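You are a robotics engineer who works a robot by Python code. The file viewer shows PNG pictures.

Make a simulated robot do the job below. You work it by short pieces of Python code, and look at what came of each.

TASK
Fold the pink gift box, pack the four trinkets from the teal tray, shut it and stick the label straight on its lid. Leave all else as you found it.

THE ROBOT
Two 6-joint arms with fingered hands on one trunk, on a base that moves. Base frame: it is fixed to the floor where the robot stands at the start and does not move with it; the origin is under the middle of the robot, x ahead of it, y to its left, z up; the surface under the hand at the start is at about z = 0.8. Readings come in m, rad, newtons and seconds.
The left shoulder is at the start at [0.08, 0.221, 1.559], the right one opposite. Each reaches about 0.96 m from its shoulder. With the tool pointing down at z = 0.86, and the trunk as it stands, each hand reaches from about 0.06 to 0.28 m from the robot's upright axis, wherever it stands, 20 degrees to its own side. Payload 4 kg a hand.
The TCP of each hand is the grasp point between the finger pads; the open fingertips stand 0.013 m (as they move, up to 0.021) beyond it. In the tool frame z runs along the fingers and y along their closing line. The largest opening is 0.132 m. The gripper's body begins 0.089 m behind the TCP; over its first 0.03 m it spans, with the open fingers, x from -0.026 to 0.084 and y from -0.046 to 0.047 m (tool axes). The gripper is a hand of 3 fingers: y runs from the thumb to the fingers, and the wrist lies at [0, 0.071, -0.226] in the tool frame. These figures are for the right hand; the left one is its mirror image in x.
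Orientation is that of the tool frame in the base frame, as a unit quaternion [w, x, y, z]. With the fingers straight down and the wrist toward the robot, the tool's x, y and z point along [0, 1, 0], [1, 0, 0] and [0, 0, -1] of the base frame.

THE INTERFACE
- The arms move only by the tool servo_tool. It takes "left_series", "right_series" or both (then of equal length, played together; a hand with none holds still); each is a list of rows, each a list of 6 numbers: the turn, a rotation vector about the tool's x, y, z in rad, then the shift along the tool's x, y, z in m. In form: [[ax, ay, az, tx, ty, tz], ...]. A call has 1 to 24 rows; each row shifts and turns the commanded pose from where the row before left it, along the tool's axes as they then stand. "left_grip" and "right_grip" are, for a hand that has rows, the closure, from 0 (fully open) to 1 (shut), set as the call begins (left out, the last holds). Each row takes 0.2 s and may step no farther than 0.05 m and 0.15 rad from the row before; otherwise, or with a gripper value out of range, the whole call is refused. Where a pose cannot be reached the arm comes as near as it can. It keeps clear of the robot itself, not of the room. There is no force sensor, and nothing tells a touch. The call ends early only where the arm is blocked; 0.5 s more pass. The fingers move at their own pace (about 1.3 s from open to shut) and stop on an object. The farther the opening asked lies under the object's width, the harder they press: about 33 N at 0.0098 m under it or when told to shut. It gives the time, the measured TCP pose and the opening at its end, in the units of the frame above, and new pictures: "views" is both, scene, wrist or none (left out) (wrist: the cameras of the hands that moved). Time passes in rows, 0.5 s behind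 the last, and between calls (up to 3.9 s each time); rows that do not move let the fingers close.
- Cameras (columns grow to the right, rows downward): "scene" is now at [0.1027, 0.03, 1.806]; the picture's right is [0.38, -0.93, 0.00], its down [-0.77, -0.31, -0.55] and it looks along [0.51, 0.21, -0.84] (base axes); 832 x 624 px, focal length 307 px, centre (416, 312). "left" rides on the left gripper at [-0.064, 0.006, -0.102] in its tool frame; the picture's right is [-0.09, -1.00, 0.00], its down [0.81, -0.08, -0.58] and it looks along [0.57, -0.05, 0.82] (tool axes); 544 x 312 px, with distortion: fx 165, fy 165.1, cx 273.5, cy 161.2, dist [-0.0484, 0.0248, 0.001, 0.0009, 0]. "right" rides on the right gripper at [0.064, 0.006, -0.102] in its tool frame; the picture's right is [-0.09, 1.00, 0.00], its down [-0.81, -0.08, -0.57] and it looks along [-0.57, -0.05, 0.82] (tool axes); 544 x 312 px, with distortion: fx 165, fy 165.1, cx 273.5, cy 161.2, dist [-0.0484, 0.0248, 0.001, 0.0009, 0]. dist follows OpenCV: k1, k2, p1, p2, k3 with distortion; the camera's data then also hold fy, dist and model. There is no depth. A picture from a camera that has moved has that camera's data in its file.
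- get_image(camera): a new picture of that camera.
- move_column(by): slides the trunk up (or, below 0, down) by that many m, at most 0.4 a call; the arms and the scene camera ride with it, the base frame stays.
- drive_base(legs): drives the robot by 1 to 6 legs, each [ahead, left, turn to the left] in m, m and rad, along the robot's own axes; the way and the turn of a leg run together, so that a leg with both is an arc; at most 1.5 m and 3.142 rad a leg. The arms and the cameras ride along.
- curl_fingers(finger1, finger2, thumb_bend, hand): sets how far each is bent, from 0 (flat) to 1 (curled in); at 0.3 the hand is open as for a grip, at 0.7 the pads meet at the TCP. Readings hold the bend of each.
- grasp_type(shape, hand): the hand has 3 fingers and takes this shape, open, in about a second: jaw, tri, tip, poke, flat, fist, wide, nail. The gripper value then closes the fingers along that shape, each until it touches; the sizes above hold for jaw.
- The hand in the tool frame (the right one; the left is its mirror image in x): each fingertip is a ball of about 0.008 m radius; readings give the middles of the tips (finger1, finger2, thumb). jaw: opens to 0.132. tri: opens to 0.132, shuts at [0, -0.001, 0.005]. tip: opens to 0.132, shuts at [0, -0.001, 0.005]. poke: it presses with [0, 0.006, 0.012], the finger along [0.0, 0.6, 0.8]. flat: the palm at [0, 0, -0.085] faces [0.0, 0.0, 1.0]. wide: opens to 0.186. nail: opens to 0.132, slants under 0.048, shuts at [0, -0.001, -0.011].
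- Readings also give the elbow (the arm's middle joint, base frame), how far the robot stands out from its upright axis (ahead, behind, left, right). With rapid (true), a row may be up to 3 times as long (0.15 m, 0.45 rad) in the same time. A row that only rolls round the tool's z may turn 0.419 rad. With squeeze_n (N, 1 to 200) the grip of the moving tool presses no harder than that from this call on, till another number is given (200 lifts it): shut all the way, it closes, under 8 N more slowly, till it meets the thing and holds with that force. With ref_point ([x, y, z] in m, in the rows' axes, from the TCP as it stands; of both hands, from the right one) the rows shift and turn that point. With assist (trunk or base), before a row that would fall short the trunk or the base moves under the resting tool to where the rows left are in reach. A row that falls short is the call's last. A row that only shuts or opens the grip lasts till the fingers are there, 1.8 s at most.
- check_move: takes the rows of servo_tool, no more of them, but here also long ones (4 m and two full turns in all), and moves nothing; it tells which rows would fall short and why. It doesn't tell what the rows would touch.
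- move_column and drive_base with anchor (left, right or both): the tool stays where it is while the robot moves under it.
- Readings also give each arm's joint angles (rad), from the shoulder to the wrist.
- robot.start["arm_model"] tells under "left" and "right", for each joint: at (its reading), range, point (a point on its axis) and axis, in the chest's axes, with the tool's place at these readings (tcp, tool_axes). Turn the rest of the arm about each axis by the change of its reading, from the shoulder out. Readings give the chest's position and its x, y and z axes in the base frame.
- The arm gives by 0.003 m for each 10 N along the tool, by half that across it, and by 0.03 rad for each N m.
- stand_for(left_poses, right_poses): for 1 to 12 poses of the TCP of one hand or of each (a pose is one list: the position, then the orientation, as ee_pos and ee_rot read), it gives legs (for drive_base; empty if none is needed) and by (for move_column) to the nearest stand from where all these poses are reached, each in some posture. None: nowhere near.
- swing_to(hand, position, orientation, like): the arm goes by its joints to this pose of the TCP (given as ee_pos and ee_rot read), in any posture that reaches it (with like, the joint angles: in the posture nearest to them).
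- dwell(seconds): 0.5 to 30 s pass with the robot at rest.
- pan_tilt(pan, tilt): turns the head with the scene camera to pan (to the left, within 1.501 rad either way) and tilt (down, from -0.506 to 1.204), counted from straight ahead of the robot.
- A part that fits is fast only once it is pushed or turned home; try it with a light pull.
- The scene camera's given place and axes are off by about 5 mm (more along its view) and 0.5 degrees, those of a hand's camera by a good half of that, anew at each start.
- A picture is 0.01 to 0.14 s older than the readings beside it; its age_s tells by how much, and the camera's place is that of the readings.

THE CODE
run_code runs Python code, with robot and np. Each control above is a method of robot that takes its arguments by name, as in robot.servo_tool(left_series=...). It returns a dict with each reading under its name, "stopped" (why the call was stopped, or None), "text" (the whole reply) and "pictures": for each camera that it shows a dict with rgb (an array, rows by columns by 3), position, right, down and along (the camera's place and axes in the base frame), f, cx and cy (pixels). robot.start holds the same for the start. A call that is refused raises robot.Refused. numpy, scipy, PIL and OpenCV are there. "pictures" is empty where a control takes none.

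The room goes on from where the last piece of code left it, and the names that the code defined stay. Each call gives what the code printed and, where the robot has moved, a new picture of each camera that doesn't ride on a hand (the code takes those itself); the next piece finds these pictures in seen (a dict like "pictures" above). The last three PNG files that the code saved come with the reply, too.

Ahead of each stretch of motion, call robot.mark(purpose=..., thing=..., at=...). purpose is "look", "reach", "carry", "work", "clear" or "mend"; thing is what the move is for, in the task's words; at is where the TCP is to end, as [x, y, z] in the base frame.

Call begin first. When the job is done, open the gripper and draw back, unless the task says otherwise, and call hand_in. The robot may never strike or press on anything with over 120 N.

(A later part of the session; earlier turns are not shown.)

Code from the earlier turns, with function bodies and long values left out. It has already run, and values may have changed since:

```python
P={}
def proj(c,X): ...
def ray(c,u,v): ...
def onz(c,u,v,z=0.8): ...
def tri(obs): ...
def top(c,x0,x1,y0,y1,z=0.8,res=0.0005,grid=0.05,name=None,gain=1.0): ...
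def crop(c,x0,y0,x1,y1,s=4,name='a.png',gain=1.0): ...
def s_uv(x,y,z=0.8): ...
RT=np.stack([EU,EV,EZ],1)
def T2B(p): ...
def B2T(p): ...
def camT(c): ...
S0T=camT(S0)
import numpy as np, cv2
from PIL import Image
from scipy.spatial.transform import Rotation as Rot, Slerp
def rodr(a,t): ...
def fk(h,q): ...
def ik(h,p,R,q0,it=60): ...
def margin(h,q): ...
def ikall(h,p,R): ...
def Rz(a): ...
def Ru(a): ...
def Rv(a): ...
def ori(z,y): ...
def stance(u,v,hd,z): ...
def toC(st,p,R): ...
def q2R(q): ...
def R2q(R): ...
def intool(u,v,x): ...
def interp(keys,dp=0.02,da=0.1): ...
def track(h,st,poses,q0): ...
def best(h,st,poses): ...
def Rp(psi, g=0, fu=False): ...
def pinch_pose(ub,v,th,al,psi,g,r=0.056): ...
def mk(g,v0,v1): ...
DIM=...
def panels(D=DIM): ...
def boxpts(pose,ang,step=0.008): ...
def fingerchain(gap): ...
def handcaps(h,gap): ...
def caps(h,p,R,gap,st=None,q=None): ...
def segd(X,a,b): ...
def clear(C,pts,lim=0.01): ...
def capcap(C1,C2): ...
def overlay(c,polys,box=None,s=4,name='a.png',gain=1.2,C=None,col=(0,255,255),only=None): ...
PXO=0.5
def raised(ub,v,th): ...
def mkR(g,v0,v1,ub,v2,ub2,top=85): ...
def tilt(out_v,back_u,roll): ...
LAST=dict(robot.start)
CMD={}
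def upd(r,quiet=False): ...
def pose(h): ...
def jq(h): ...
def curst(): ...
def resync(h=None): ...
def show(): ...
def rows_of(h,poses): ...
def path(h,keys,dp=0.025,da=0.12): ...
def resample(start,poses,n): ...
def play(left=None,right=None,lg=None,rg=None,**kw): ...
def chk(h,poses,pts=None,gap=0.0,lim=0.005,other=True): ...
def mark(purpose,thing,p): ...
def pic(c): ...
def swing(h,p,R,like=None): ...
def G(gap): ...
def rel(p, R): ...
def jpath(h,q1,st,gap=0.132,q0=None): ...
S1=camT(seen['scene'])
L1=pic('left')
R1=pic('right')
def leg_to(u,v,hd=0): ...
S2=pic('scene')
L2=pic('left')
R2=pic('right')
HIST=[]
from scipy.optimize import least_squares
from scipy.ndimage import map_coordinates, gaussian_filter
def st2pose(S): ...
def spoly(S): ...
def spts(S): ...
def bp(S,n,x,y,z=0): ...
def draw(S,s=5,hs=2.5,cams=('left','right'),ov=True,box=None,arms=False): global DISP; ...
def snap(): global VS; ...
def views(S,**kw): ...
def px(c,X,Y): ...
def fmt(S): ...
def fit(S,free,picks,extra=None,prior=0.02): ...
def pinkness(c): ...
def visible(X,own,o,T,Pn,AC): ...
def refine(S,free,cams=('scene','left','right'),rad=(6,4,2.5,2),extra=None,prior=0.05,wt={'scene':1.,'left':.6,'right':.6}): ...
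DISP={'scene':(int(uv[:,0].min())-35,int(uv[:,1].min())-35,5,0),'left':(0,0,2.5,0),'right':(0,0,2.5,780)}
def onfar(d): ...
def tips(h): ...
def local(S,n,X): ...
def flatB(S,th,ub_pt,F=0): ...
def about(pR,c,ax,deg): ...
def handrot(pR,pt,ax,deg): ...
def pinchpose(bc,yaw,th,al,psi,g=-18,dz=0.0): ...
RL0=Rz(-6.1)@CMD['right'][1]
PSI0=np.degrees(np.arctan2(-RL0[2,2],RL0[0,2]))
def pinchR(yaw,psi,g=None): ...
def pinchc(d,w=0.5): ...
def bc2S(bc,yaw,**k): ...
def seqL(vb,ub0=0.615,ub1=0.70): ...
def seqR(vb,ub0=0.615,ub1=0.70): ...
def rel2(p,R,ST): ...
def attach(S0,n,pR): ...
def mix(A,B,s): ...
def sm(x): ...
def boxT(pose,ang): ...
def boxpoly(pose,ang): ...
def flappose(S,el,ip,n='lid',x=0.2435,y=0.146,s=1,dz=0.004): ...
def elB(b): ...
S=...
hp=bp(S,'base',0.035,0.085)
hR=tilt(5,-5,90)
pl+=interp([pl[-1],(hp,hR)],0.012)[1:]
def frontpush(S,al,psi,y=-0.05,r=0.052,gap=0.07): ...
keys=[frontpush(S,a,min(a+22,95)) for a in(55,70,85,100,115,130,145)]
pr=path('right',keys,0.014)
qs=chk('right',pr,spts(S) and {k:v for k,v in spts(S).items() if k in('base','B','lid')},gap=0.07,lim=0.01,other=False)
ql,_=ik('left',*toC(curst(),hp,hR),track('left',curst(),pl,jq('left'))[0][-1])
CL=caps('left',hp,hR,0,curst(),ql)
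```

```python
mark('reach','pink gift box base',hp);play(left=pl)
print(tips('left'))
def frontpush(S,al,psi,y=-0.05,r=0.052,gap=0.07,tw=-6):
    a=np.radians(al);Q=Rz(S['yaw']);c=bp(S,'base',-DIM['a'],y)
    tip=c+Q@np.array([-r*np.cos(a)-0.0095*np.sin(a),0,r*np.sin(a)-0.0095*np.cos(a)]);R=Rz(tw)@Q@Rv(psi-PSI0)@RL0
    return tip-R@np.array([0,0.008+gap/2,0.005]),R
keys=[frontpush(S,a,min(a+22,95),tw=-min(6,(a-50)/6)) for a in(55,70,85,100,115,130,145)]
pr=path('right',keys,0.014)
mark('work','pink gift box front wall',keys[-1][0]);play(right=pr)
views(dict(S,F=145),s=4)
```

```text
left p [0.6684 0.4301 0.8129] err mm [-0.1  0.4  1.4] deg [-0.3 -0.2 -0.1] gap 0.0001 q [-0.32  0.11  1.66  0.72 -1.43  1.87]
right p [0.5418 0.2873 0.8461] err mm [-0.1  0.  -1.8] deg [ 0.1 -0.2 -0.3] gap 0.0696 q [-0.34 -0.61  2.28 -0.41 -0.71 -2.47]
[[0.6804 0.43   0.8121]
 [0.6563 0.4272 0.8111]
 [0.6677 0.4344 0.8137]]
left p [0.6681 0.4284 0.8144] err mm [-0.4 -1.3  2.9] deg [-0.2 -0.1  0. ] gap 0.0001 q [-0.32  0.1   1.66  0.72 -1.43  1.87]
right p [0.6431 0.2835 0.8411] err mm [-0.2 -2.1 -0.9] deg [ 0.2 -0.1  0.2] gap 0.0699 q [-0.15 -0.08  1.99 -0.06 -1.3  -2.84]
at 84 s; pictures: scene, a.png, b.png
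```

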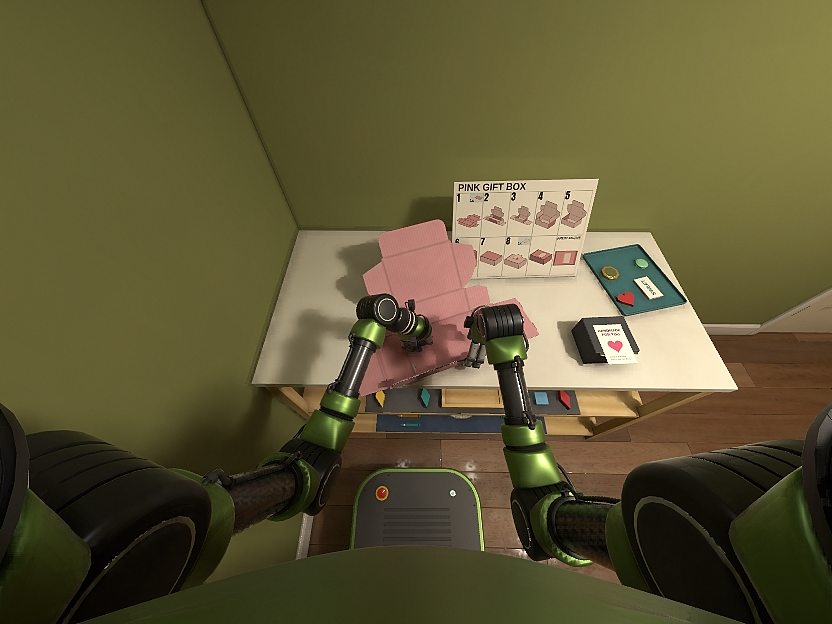

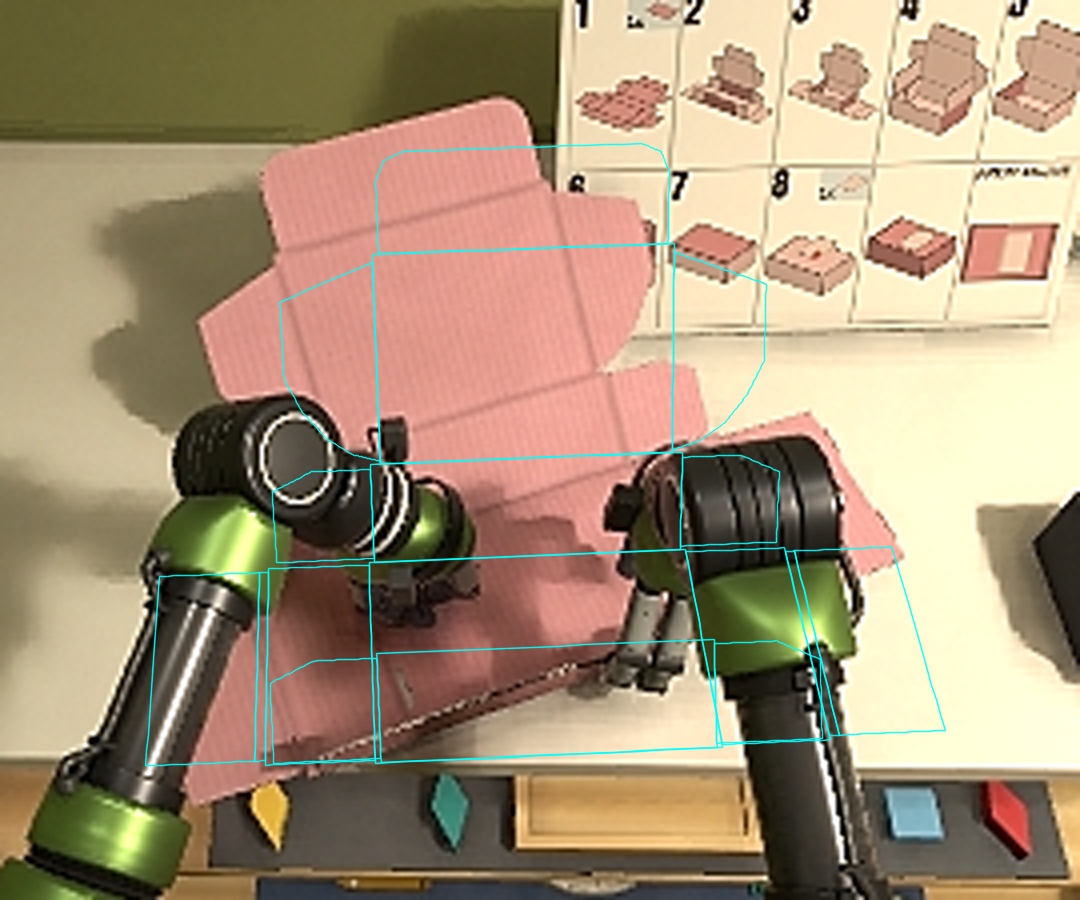

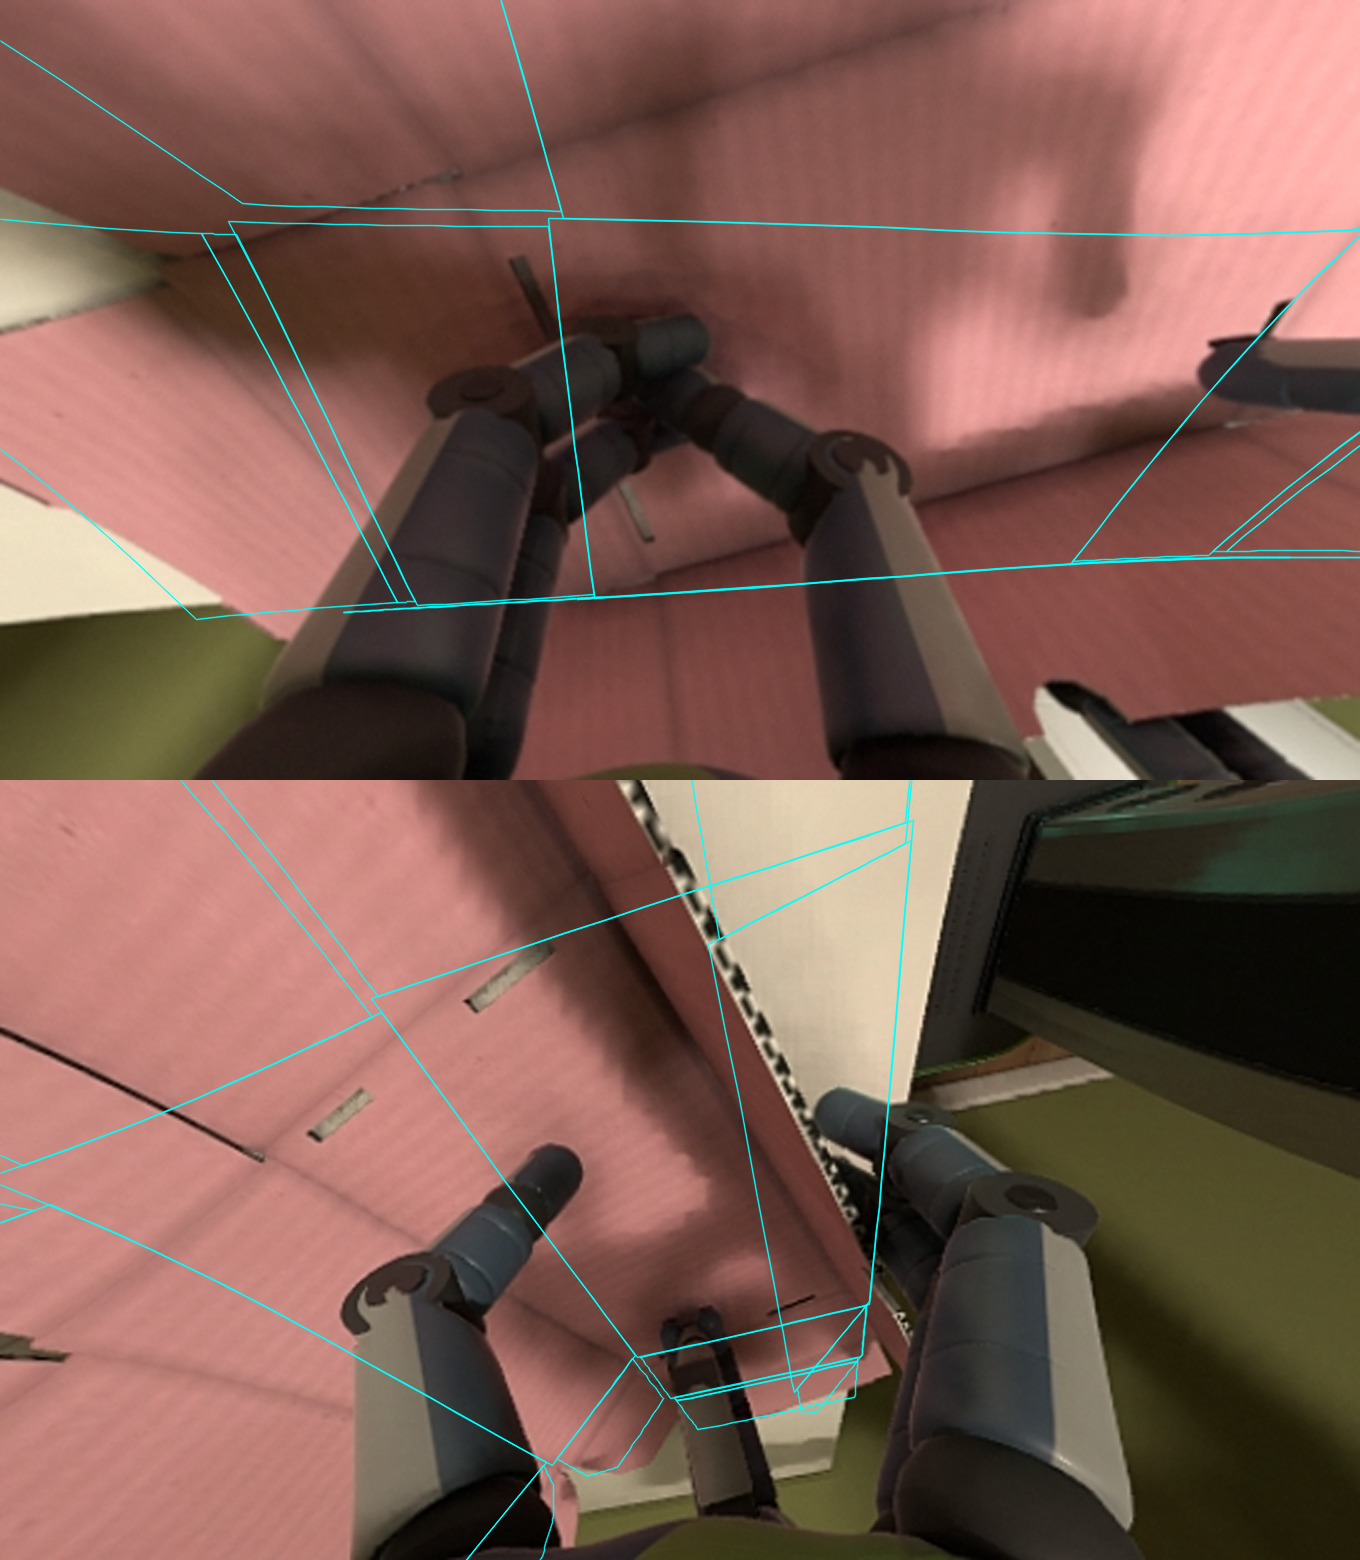

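```python
PICKS=[]
_fit=fit
def fit(S,free,picks,**k):
    d=_fit(S,free,picks,**k);PICKS.append((dict(VS),[(c,n,w,px(c,X,Y)) for c,n,w,X,Y in picks],dict(d),list(free),dict(LAST)));return d
S.update(u=0.665,v=0.34,yaw=20,F=82)
S=fit(S,['u','v','yaw','F','B','lid','T','dL'],[('scene','lid',2,273,251),('scene','lid',3,551,184),('scene','dR',5,636,199),('scene','B',3,606,372),('scene','IL',3,190,804),('scene','IR',2,808,412),('scene','dL',5,198,320),('scene','T',('e',4),400,122),
('left','base',2,459,177),('left','base',3,654,580),('right','base',1,263,1158),('right','base',0,590,880),('right','F',3,672,858),('right','IL',3,890,1374),('right','B',3,66,1356)],prior=0.05)
draw(S,s=4);print(local(S,'F',tips('right')),local(S,'base',tips('left')))
```

```text
fit rms 2.66 {'u': 0.6831, 'v': 0.3517, 'z': 0.8035, 'yaw': 20.1, 'pitch': 0.0, 'roll': 0.0, 'F': 76.9, 'B': 34.1, 'lid': 14.2, 'dL': 16.6, 'SL': 0.4, 'T': 9.8}
   res [-0.7  1.2 -0.7 -0.4  0.2  0.7 -2.9  0.4 -1.8  1.7 -1.2  0.7 -0.3  1.2  0.2 -5.7  3.8 -4.7 -2.2 -3.9 -0.3 -1.9 -3.3  0.4  0.5  1.4  1.  -9.3 -6.7]
[[-0.1187 -0.0412 -0.0183]
 [-0.1182 -0.0203 -0.0077]
 [-0.094  -0.0688  0.0607]] [[ 0.0235  0.073   0.0101]
 [-0.0006  0.076   0.0093]
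 [ 0.0144  0.0821  0.012 ]]
at 84 s; pictures: a.png, b.png
```

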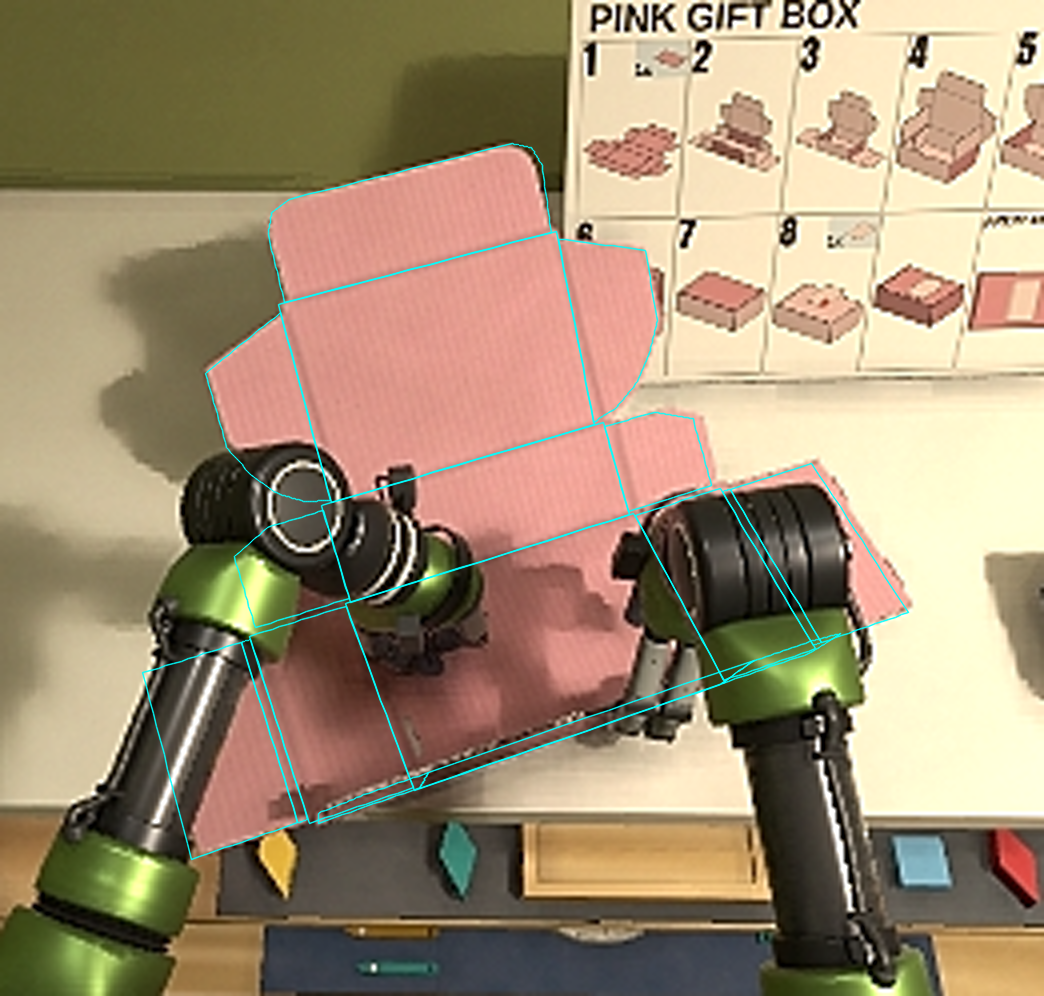

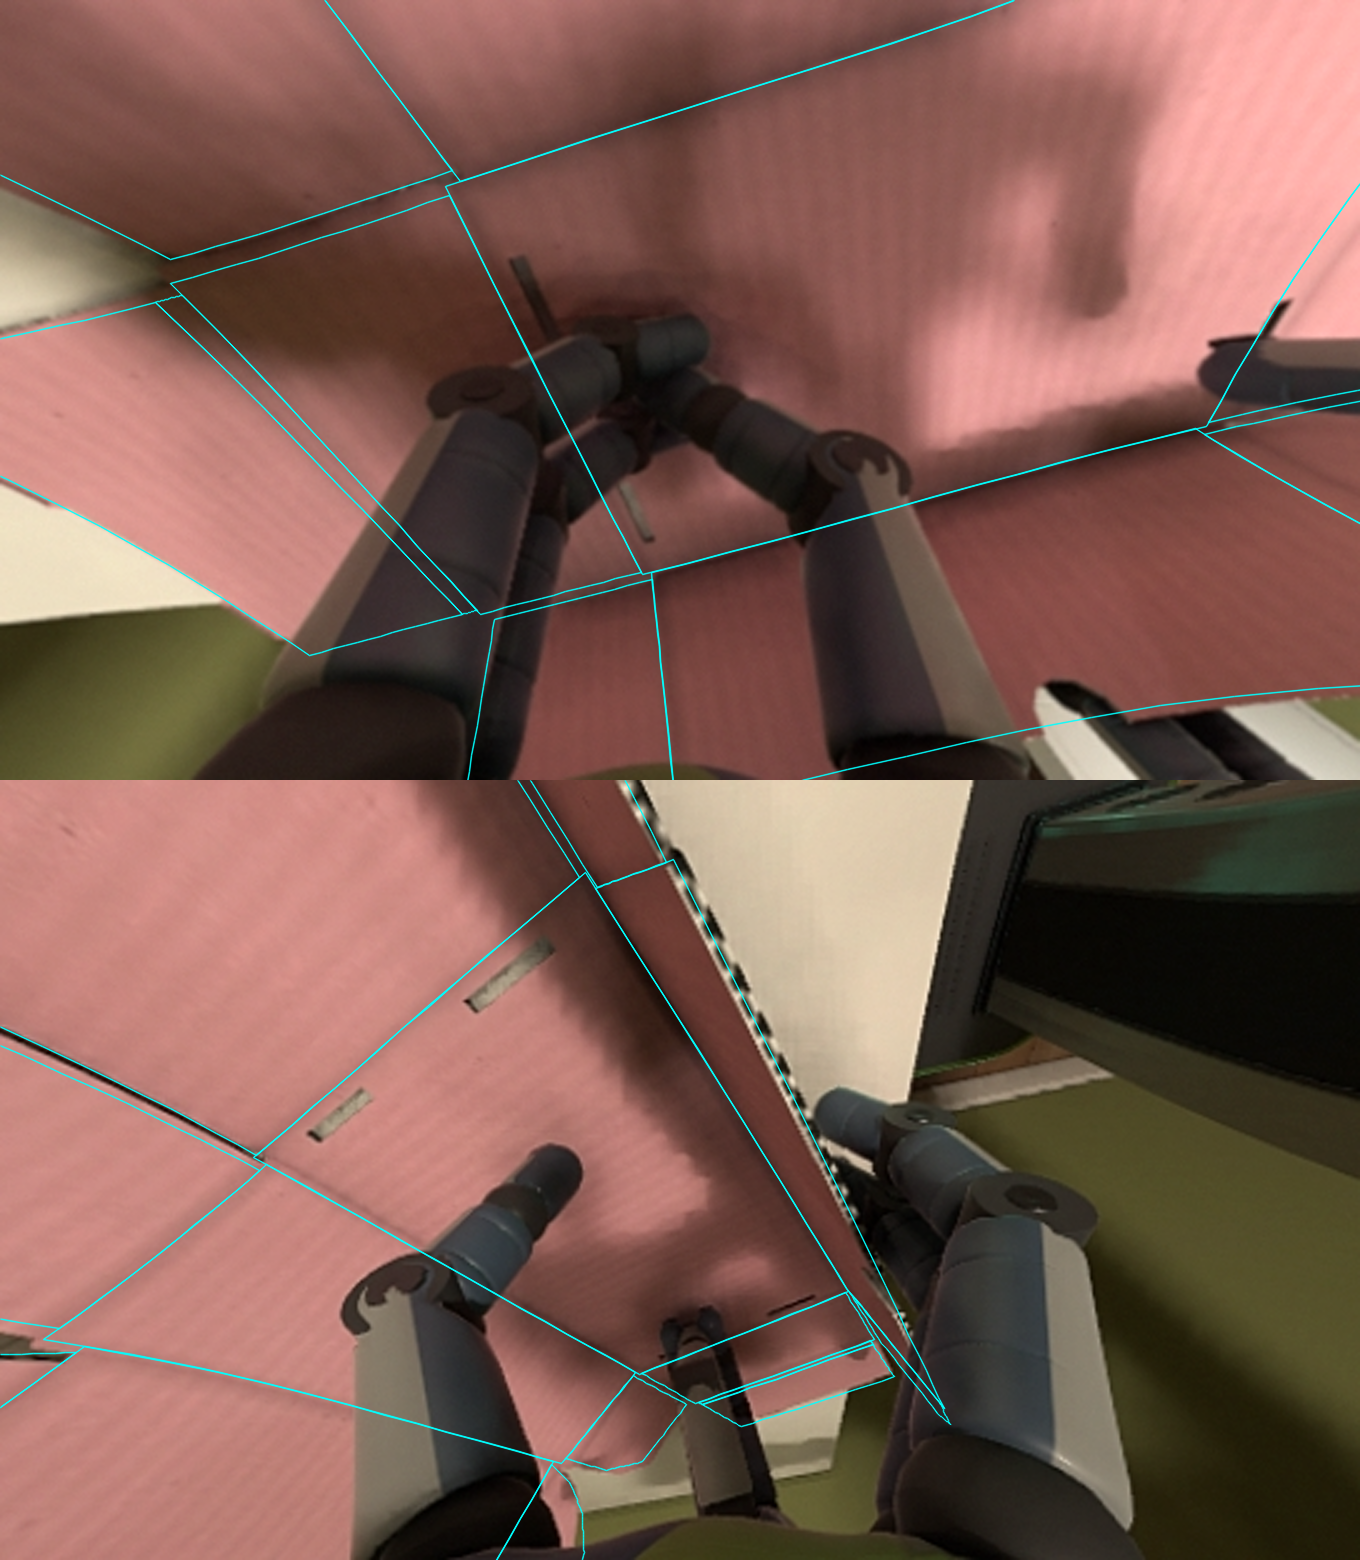

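```python
def tipcrop(c,L,h,i,s=14,w=16,r=0.008):
    p=B2T(L[h+'_ee_pos']);R=RT.T@q2R(L[h+'_ee_rot']);X=p+R@np.array(L[h+'_fingertips'][i])
    uv=proj(c,X);x0,y0=int(uv[0])-w,int(uv[1])-w
    im=cv2.resize(np.clip(c['rgb'][y0:y0+2*w,x0:x0+2*w]*1.7,0,255).astype(np.uint8),None,fx=s,fy=s,interpolation=cv2.INTER_CUBIC)
    d=X-c['position'];d/=np.linalg.norm(d);a=np.cross(d,[0.3,0.2,1]);a/=np.linalg.norm(a);b=np.cross(d,a)
    t=np.linspace(0,2*np.pi,60);O=proj(c,X+r*(np.outer(np.cos(t),a)+np.outer(np.sin(t),b)))
    cv2.polylines(im,[np.round((O-[x0,y0]+PXO)*s-0.5).astype(np.int32)],True,(0,255,255),1)
    return im
for i,(V,L) in enumerate(HIST): print(i,L['t'],L['left_finger_gap'],L['right_finger_gap'])
rows=[]
rows.append(np.hstack([tipcrop(camT(P['left']),robot.start,'left',i) for i in range(3)]))
V,L=HIST[7];rows.append(np.hstack([tipcrop(V['left'],L,'left',i) for i in range(3)]))
V,L=HIST[8];rows.append(np.hstack([tipcrop(V['left'],L,'left',i) for i in range(3)]))
Image.fromarray(np.vstack(rows)).save('a.png')
rows=[np.hstack([tipcrop(camT(P['right']),robot.start,'right',i) for i in range(3)])]
for k in(-2,-1):
    V,L=HIST[k];rows.append(np.hstack([tipcrop(V['right'],L,'right',i) for i in range(3)]))
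Image.fromarray(np.vstack(rows)).save('b.png')
```

```text
0 19.9 0.1319 0.0101
1 22.7 0.0656 0.0067
2 22.7 0.0656 0.0067
3 26.7 0.0 0.0062
4 30.4 0.0 0.0056
5 33.4 0.0 0.0057
6 37.1 0.0 0.0066
7 45.2 0.0695 0.0058
8 47.4 0.0597 0.0057
9 52.6 0.0005 0.0057
10 57.6 0.0005 0.0057
11 59.6 0.0906 0.0056
12 59.6 0.0906 0.0056
13 64.3 0.0134 0.0052
14 67.2 0.0945 0.0051
15 68.4 0.1313 0.0051
16 70.8 0.0997 0.0051
17 70.8 0.0997 0.0051
18 76.9 0.0086 0.0696
19 84.4 0.0001 0.0699
at 84 s; pictures: a.png, b.png
```

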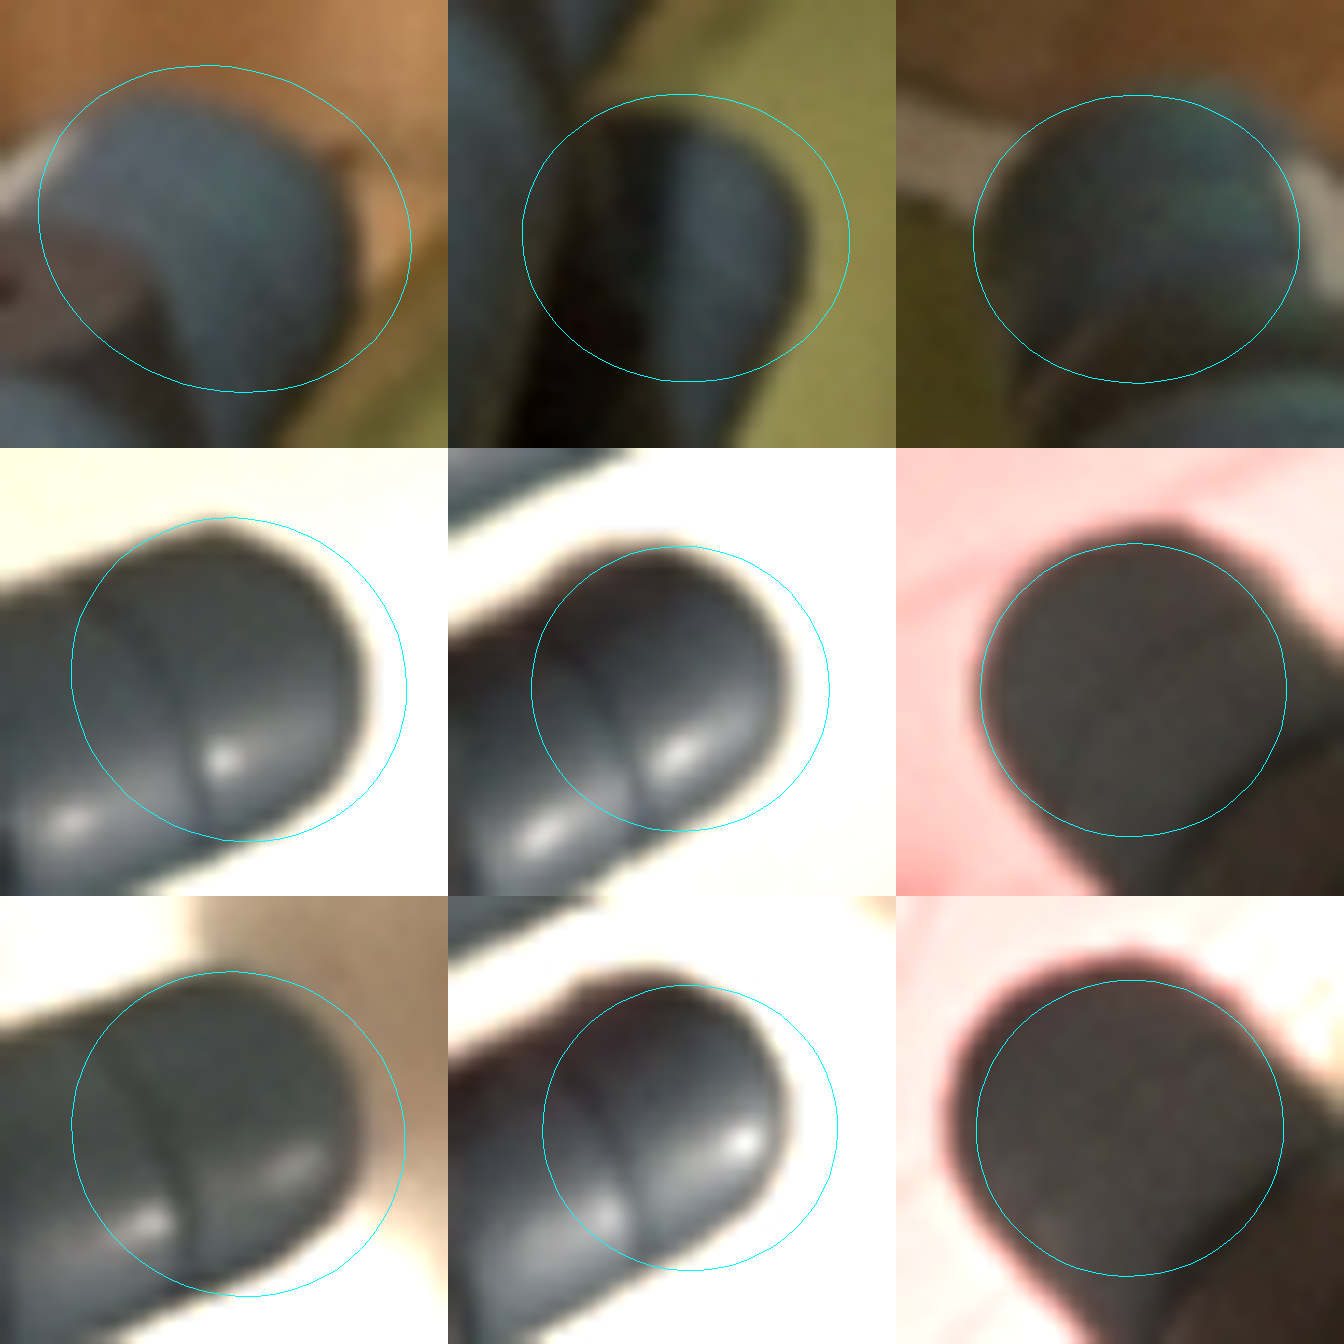

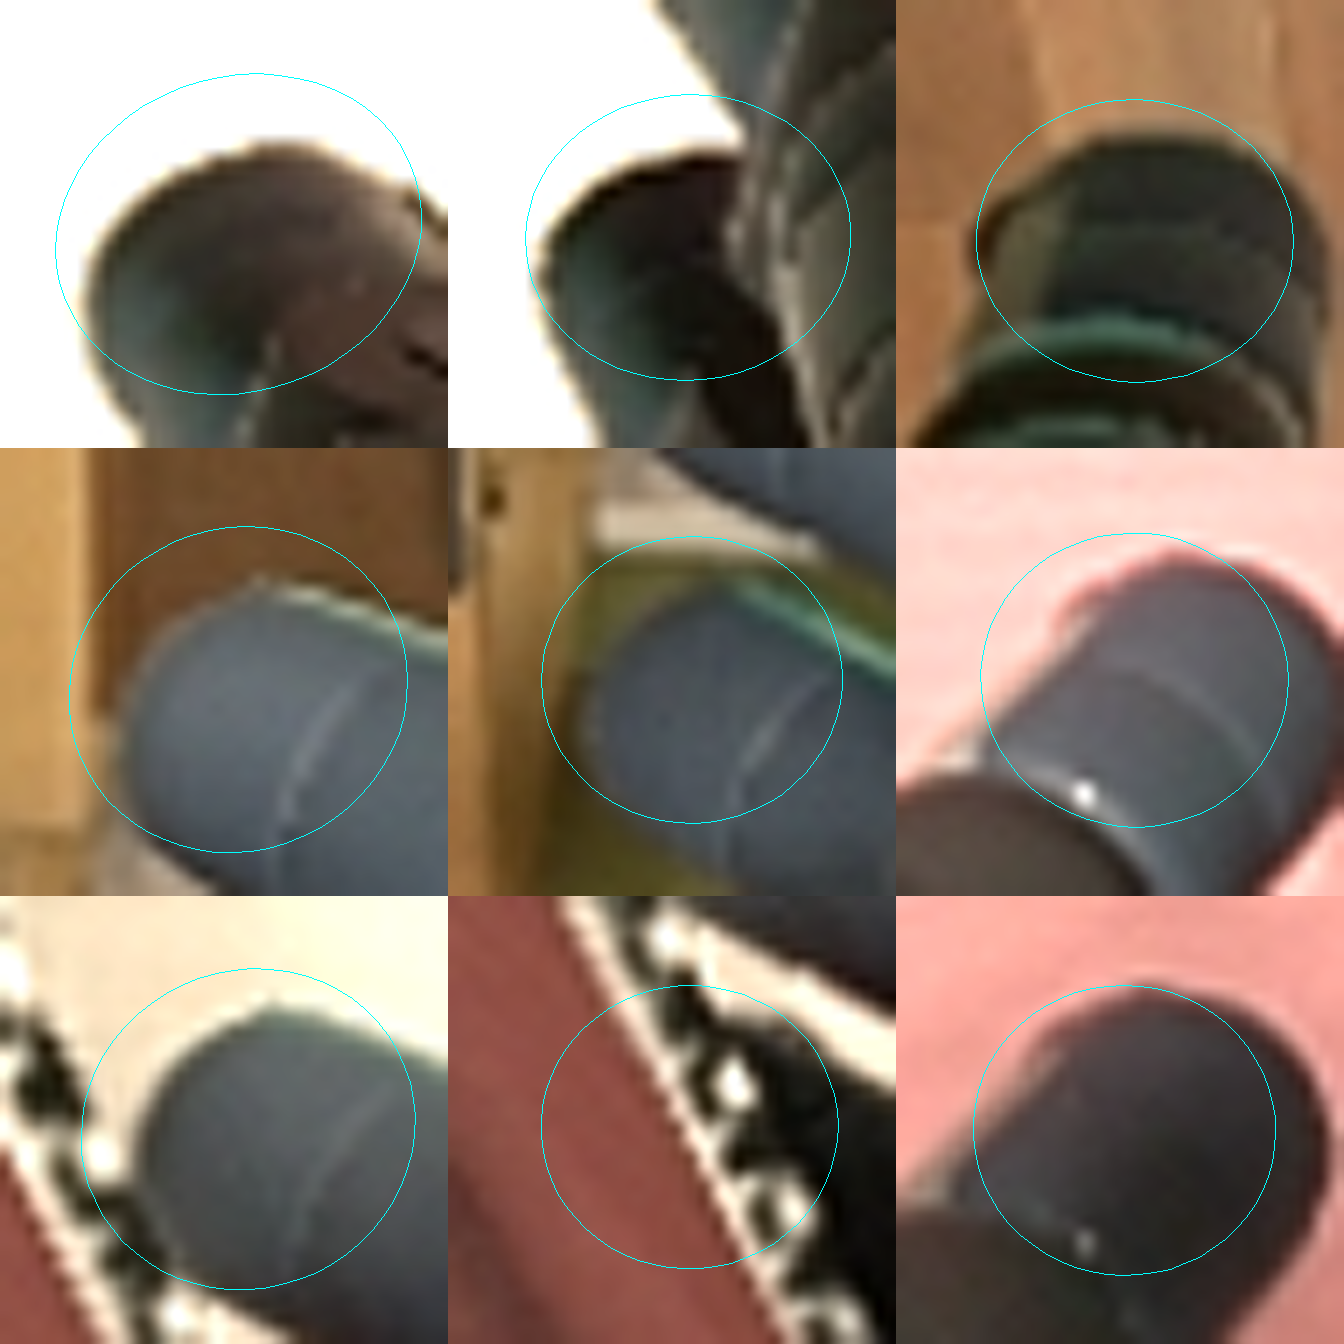

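```python
CAL={c:np.zeros(6) for c in('scene','left','right')}
def corr(c,x):
    A=np.stack([c['right'],c['down'],c['along']],1);B=A@Rot.from_rotvec(np.radians(x[3:])).as_matrix()
    d=dict(c);d['position']=np.array(c['position'])+A@x[:3]*1e-3;d['right'],d['down'],d['along']=B.T;return d
flat=[('scene',S0T),('scene',S1),('scene',S2),('left',camT(P['left'])),('left',L1),('left',L2),('right',camT(P['right'])),('right',R1),('right',R2)]
DK=['a','b','hf','hb','bw','ear','lid','tk','bt','hi','df','bl'];D0=dict(DIM)
# straight outer edges (panel, edge index), true ends taken from the model
EDG=[('F',2),('eFL',1),('eFR',1),('eBL',1),('eBR',1),('IL',1),('IR',1),('IL',3),('IR',3),('T',1),('T',7),('T',4),('dL',4),('dR',4)]
CRE=[('base',0),('base',1),('base',2),('base',3),('lid',3),('lid',1),('lid',0),('lid',2),('eFL',4),('eFR',4),('eBL',4),('eBR',4)]
def flatpts(D,pz):
    Pn=panels(D);R=Rz(pz[3]);t=np.array(pz[:3])
    return {n:np.c_[np.array(Pn[n][3]),np.zeros(len(Pn[n][3]))]@R.T+t for n in Pn}
def gather(D,pz,cal,rad):
    W=flatpts(D,pz);obs=[]
    for vi,(cn,c0) in enumerate(flat):
        c=corr(c0,cal[cn]);pk=pinkness(c);H_,W_=pk.shape;lum=gaussian_filter(c['rgb'].astype(float)[...,0],0.5)
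        for kind,lst in(('e',EDG),('c',CRE)):
            for n,i in lst:
                a,b=W[n][i],W[n][(i+1)%len(W[n])];cen=W[n].mean(0);k=int(np.linalg.norm(b-a)/0.008)
                for f in np.linspace(0.12,0.88,max(k,3)):
                    X=a+(b-a)*f;d=X-c['position'];L=np.linalg.norm(d)
                    if d@c['along']<0.5*L or -d[2]/L<0.35: continue
                    uv=proj(c,X);tg=proj(c,X+0.01*(b-a))-uv;nn=np.array([-tg[1],tg[0]]);nn/=np.linalg.norm(nn);nn*=-np.sign((proj(c,X+0.05*(cen-X))-uv)@nn)
                    if not(6<uv[0]<W_-7 and 6<uv[1]<H_-7): continue
                    r_=rad*(0.6 if cn=='scene' else 1);ts=np.arange(-r_-2,r_+2.01,0.25);Pp=uv+ts[:,None]*nn
                    v=map_coordinates(pk,[Pp[:,1],Pp[:,0]],order=1,mode='nearest');l=map_coordinates(lum,[Pp[:,1],Pp[:,0]],order=2,mode='nearest')
                    if kind=='e':
                        g=v[:-12]-v[12:];j=g.argmax()
                        if g[j]>0.07 and 0<j<len(g)-1 and v[j]>0.11 and l[0]>110:
                            mid=(v[j]+v[j+12])/2;q=j+np.argmax(v[j:j+13]<mid);t=ts[q-1]+0.25*(v[q-1]-mid)/(v[q-1]-v[q]+1e-9);obs.append((vi,n,i,f,uv+t*nn,nn,'e'))
                    elif v.min()>0.11 and l.min()>110:
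                        l2=l-np.linspace(l[:3].mean(),l[-3:].mean(),len(l));j=l2.argmin()
                        if l2[j]<-5 and 4<j<len(l)-5: obs.append((vi,n,i,f,uv+ts[j]*nn,nn,'c'))
    return obs
def unpack(x):
    cal={c:x[6*i:6*i+6] for i,c in enumerate(('scene','left','right'))};pz=[0.6615+x[18]*1e-3,0.5665+x[19]*1e-3,0.802+x[20]*1e-3,x[21]*0.1]
    D=dict(D0);D.update({k:D0[k]+x[22+i]*1e-3 for i,k in enumerate(DK)});return cal,pz,D
sig=np.r_[3,3,5,.4,.4,.4,[2,2,2.5,.25,.25,.25]*2,20,20,20,20,[3]*len(DK)]
tipobs=[]
for h,k,off in(('left',7,(-2.2,-0.3)),('right',18,(3.2,2.6))):
    V,L=HIST[k];p=B2T(L[h+'_ee_pos']);R=RT.T@q2R(L[h+'_ee_rot'])
    for i in range(3):
        X=p+R@np.array(L[h+'_fingertips'][i]);tipobs.append((h,V[h],X,proj(V[h],X)+off))
x=np.zeros(len(sig))
for rad in(5,3,2.5):
    obs=gather(*unpack(x)[::-1],rad)
    def res(x):
        cal,pz,D=unpack(x);W=flatpts(D,pz);out=[]
        for vi,(cn,c0) in enumerate(flat):
            o=[q for q in obs if q[0]==vi]
            if not o: continue
            X=np.array([W[n][i]+(W[n][(i+1)%len(W[n])]-W[n][i])*f for _,n,i,f,_,_,_ in o])
            out.append(0.5*((proj(corr(c0,cal[cn]),X)-np.array([q[4] for q in o]))*np.array([q[5] for q in o])).sum(1))
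        for h,c,X,uv in tipobs: out.append(1.5*(proj(corr(c,cal[h]),X)-uv))
        return np.concatenate(out+[x/sig])
    r=least_squares(res,x,loss='soft_l1',f_scale=0.7);x=r.x
    print(len(obs),[sum(q[0]==v for q in obs) for v in range(9)],np.median(np.abs(r.fun)))
cal,pz,D=unpack(x);sd=np.sqrt(np.diag(np.linalg.inv(r.jac.T@r.jac)))
print({k:v.round(2) for k,v in cal.items()},np.round(pz,4),{k:round(v,4) for k,v in D.items()},sd.round(1))
```

```text
834 [244, 117, 243, 18, 29, 154, 12, 8, 9] 0.07918661823120865
830 [236, 121, 243, 17, 35, 148, 12, 5, 13] 0.08003935681804625
835 [234, 121, 242, 18, 35, 150, 13, 9, 13] 0.08155760449939908
{'scene': array([-0.34, -0.82,  2.01, -0.21,  0.02,  0.21]), 'left': array([ 1.37, -0.15,  1.54, -0.19, -0.04,  0.19]), 'right': array([-2.28, -1.69, -0.38,  0.11, -0.05,  0.17])} [ 0.6574  0.5626  0.8028 -0.5358] {'a': np.float64(0.0772), 'b': np.float64(0.1187), 'hf': np.float64(0.0801), 'hb': np.float64(0.0749), 'bw': np.float64(0.1151), 'ear': np.float64(0.073), 'lid': np.float64(0.1504), 'bl': np.float64(0.1073), 'tk': np.float64(0.0697), 'bt': np.float64(0.1027), 'hs': 0.075, 'st': 0.007, 'hi': np.float64(0.074), 'df': np.float64(0.0663)} [2.6 2.7 3.4 0.1 0.1 0.2 0.7 0.6 1.1 0.2 0.1 0.1 0.6 0.7 0.8 0.3 0.2 0.2 0.6 0.6 0.8 1.4 0.3 0.7 2.4 0.6 0.4 0.9 1.6 1.7 1.6 3.  1.9 1. ]
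at 84 s; pictures: none, as the robot has not moved
```

```python
CAL=cal;DIM.update(a=0.0772,b=0.1187,hf=0.0755,hb=0.075,bw=0.1151,lid=0.1505,bl=0.1073,tk=0.0697,bt=0.1027,df=0.0663)
def pic(c): return corr(camT(robot.get_image(camera=c)['pictures'][c]),CAL[c])
ZC=0.803;snap();S.update(z=ZC,B=46,lid=0,T=3,dL=6);draw(S,s=4)
dx=0;old=PICKS[-1][1]
def refit(S,free,picks,**k):
    global DISP
    keep=DISP;DISP={c:(0,0,1,0) for c in('scene','left','right')}
    d=fit(S,free,[(c,n,w,p[0]+PXO-0.5,p[1]+PXO-0.5) for c,n,w,p in picks],**k);DISP=keep;return d
S=refit(S,['u','v','z','yaw','F','B','lid','T','dL'],old,prior=0.1)
draw(S,s=4)
hR=Rz(S['yaw'])@tilt(4,-4,90);hp=bp(S,'base',0.033,0.035);hp[2]=0.8115
print(local(S,'F',tips('right')),local(S,'base',tips('left')))
pl1=path('left',[(CMD['left'][0]+[0,0,0.018],CMD['left'][1]),(hp+[0,0,0.022],hR)],0.008,0.05);ql=chk('left',pl1,gap=0.11)[-1];CL=caps('left',hp,hR,0.11,curst(),ql)
def frontpush(S,al,psi,y=-0.085,r=0.054,gap=0.07,tw=-18):
    a=np.radians(al);Q=Rz(S['yaw']);c=bp(S,'base',-DIM['a'],y)
    tip=c+Q@np.array([-r*np.cos(a)-0.0095*np.sin(a),0,r*np.sin(a)-0.0095*np.cos(a)]);R=Rz(tw)@Q@Rv(psi-PSI0)@RL0
    return tip-R@np.array([-0.012,0.008+gap/2,0.005]),R
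keys=[frontpush(S,a,min(a+25,95)) for a in(55,70,85,100,115,130,145)]
pr=path('right',keys,0.014);qs=chk('right',pr,{k:v for k,v in spts(S).items() if k in('base','B','lid','eBR','SR')},gap=0.07,lim=0.006,other=False)
print(min(capcap(caps('right',p,R,0.07,curst(),q),CL) for (p,R),q in zip(pr,qs)), [c for c in clear(CL,spts(dict(S,F=145)),0.02) if c[2]!='base'][:6])
```

```text
fit rms 2.00 {'u': 0.6844, 'v': 0.3495, 'z': 0.8001, 'yaw': 20.3, 'pitch': 0.0, 'roll': 0.0, 'F': 76.8, 'B': 39.6, 'lid': 5.6, 'dL': 6.7, 'SL': 0.4, 'T': 3.6}
   res [-0.   1.4 -0.7 -0.5  0.2  0.5 -1.7 -0.1 -0.1  1.1 -1.  -0.3 -0.3  1.   0.4 -2.8  0.8 -2.8 -5.8 -0.2 -0.6 -1.3 -2.   0.4  0.5  1.8 -0.3 -7.9 -4.4]
[[-0.1219 -0.0385 -0.0183]
 [-0.1215 -0.0176 -0.0077]
 [-0.0971 -0.0663  0.0605]] [[ 0.0232  0.0754  0.0135]
 [-0.0009  0.0784  0.0127]
 [ 0.0141  0.0845  0.0154]]
chk left 11 rows; margin [1.45 1.27 0.87 2.14 0.53 0.72] ikerr 0.0001 step 0.05
   other arm (np.float64(0.051), 'th2', 'th2', 8) lowest (np.float64(0.7936), 'f22', 0) max v 0.708
chk right 18 rows; margin [ 1.74  0.93  0.48  2.71  0.67 -0.17] ikerr 0.0001 step 0.11
   other arm None lowest (np.float64(0.8135), 'th2', 17) max v 0.313
(np.float64(0.062), 'th2', 'th2') [(np.float64(0.014), 'f12', 'SL'), (np.float64(0.014), 'f22', 'SL')]
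at 84 s; pictures: a.png, b.png
```

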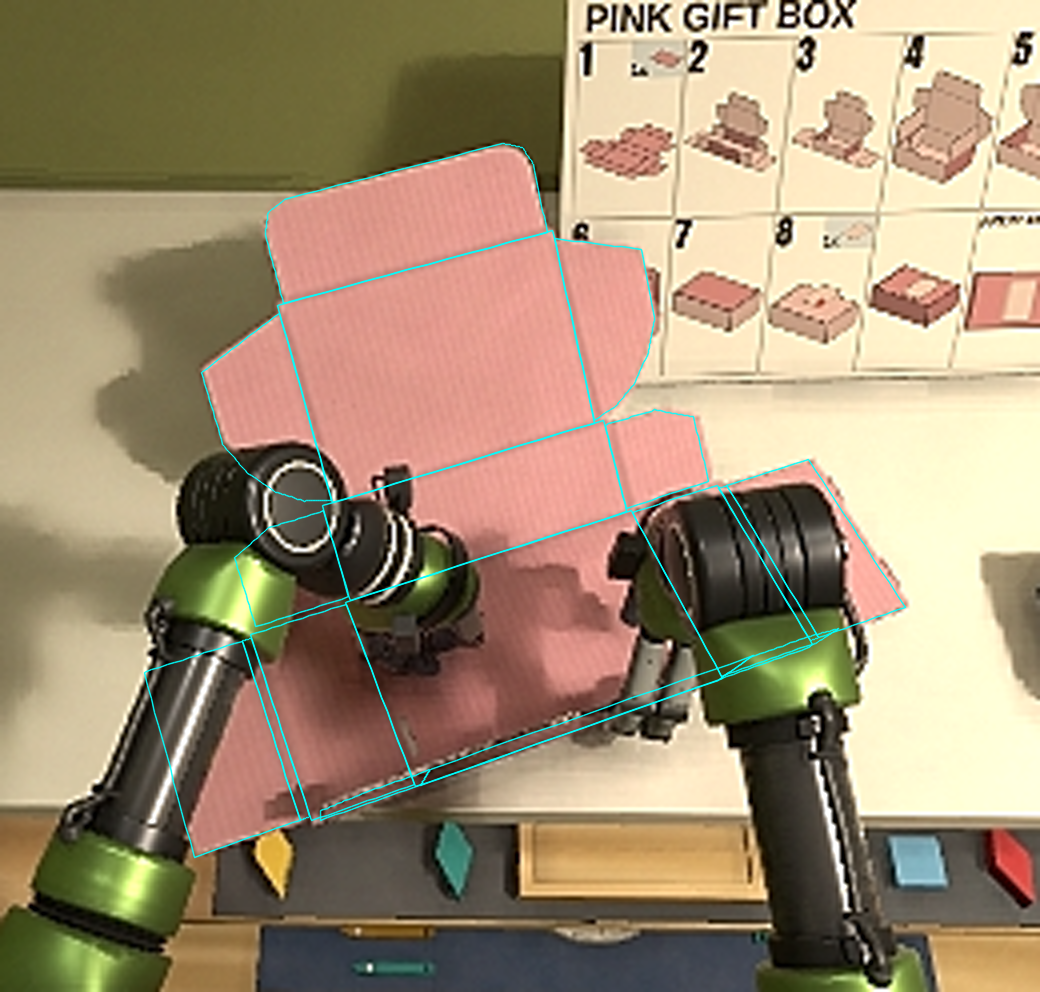

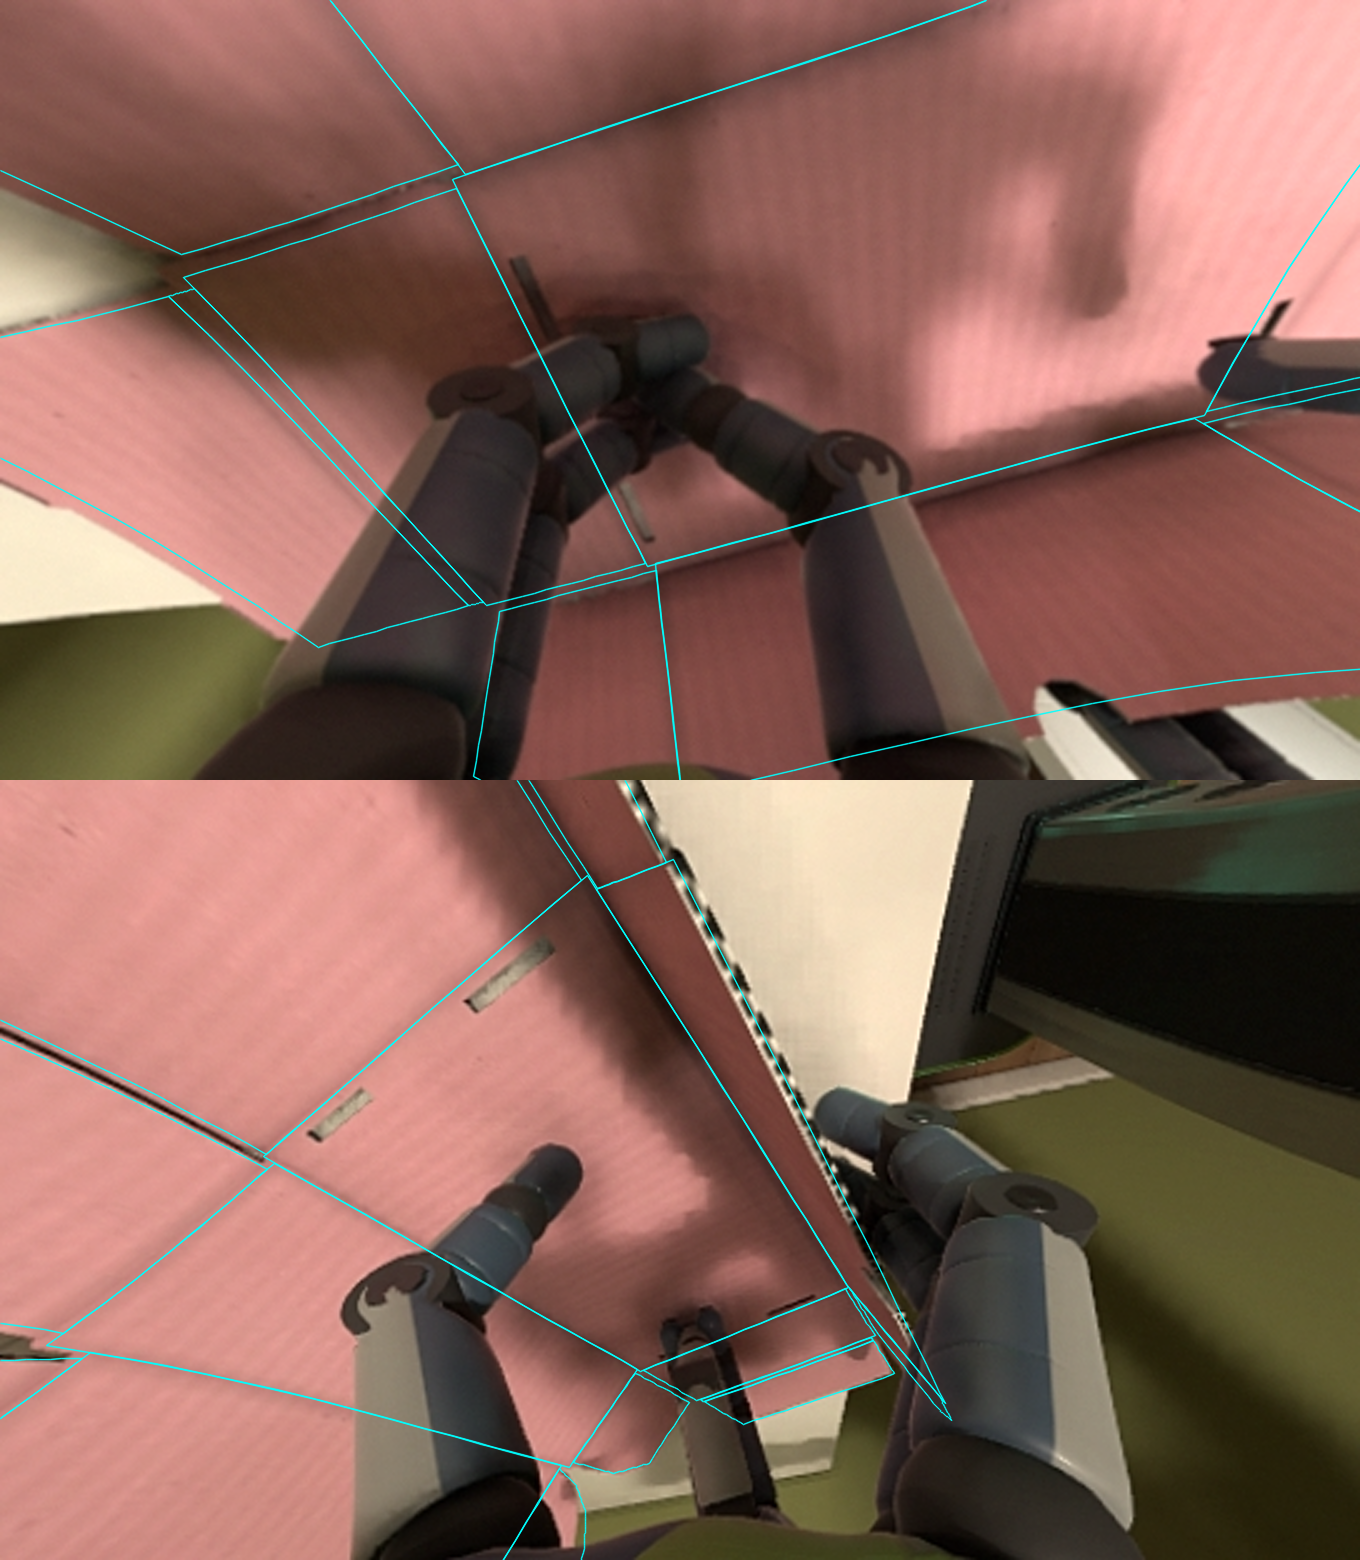

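```python
S.update(z=ZC)
def fp(al): return frontpush(S,al,min(al+25,95),y=-0.072,tw=-30)
keys=[fp(a) for a in(55,70,85,100,115,130,145)]
pr0=path('right',[fp(62),fp(47)],0.006,0.05)
pr=interp([pr0[-1]]+keys,0.012,0.12)[1:];qs=chk('right',pr0+pr,{k:v for k,v in spts(S).items() if k in('base','B','lid','eBR','SR')},gap=0.07,lim=0.006,other=False)
print(min(capcap(caps('right',p,R,0.07,curst(),q),CL) for (p,R),q in zip(pr0+pr,qs)))
hp[2]=0.8115
pl1=path('left',[(CMD['left'][0]+[0,0,0.018],CMD['left'][1]),(hp+[0,0,0.022],hR)],0.008,0.05)
pl2=interp([pl1[-1],(hp,hR)],0.008)[1:]
mark('mend','pink gift box base',hp)
play(left=pl1[:3],right=pr0[:3])
play(left=pl1[3:]+pl2,right=pr0[3:]+[pr0[-1]]*3,lg=G(0.11))
print(tips('left'),LAST['left_fingertips'])
views(dict(S,F=50),s=4)
```

```text
chk right 32 rows; margin [1.72 0.8  0.41 2.68 0.66 0.14] ikerr 0.0001 step 0.12
   other arm None lowest (np.float64(0.8164), 'th2', 31) max v 0.323
(np.float64(0.056), 'th2', 'th2')
left p [0.6657 0.4284 0.8286] err mm [-2.8 -1.3 -0.9] deg [-0.2  0.1 -0.1] gap 0.0001 q [-0.32  0.11  1.71  0.72 -1.46  1.91]
right p [0.6441 0.267  0.8433] err mm [ 0.6 -1.3 -1.4] deg [ 0.2 -0.2  0.3] gap 0.0696 q [-0.11 -0.11  2.02 -0.07 -1.26 -2.84]
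left p [0.7027 0.392  0.8194] err mm [-0.5 -1.8  7.9] deg [ 1.5  0.7 -0.1] gap 0.1096 q [-0.44  0.2   1.58  0.49 -1.21  2.28]
right p [0.6321 0.2194 0.8512] err mm [ 0.1  0.7 -1. ] deg [ 0.1 -0.3  0.2] gap 0.0697 q [-0.04 -0.37  2.15 -0.18 -0.78 -2.78]
[[0.6931 0.4542 0.8131]
 [0.6699 0.4485 0.8106]
 [0.7242 0.3321 0.8182]] [[-0.012, 0.0619, 0.0046], [0.0119, 0.0646, 0.0053], [0.0007, -0.0635, 0.0038]]
at 91 s; pictures: scene, a.png, b.png
```

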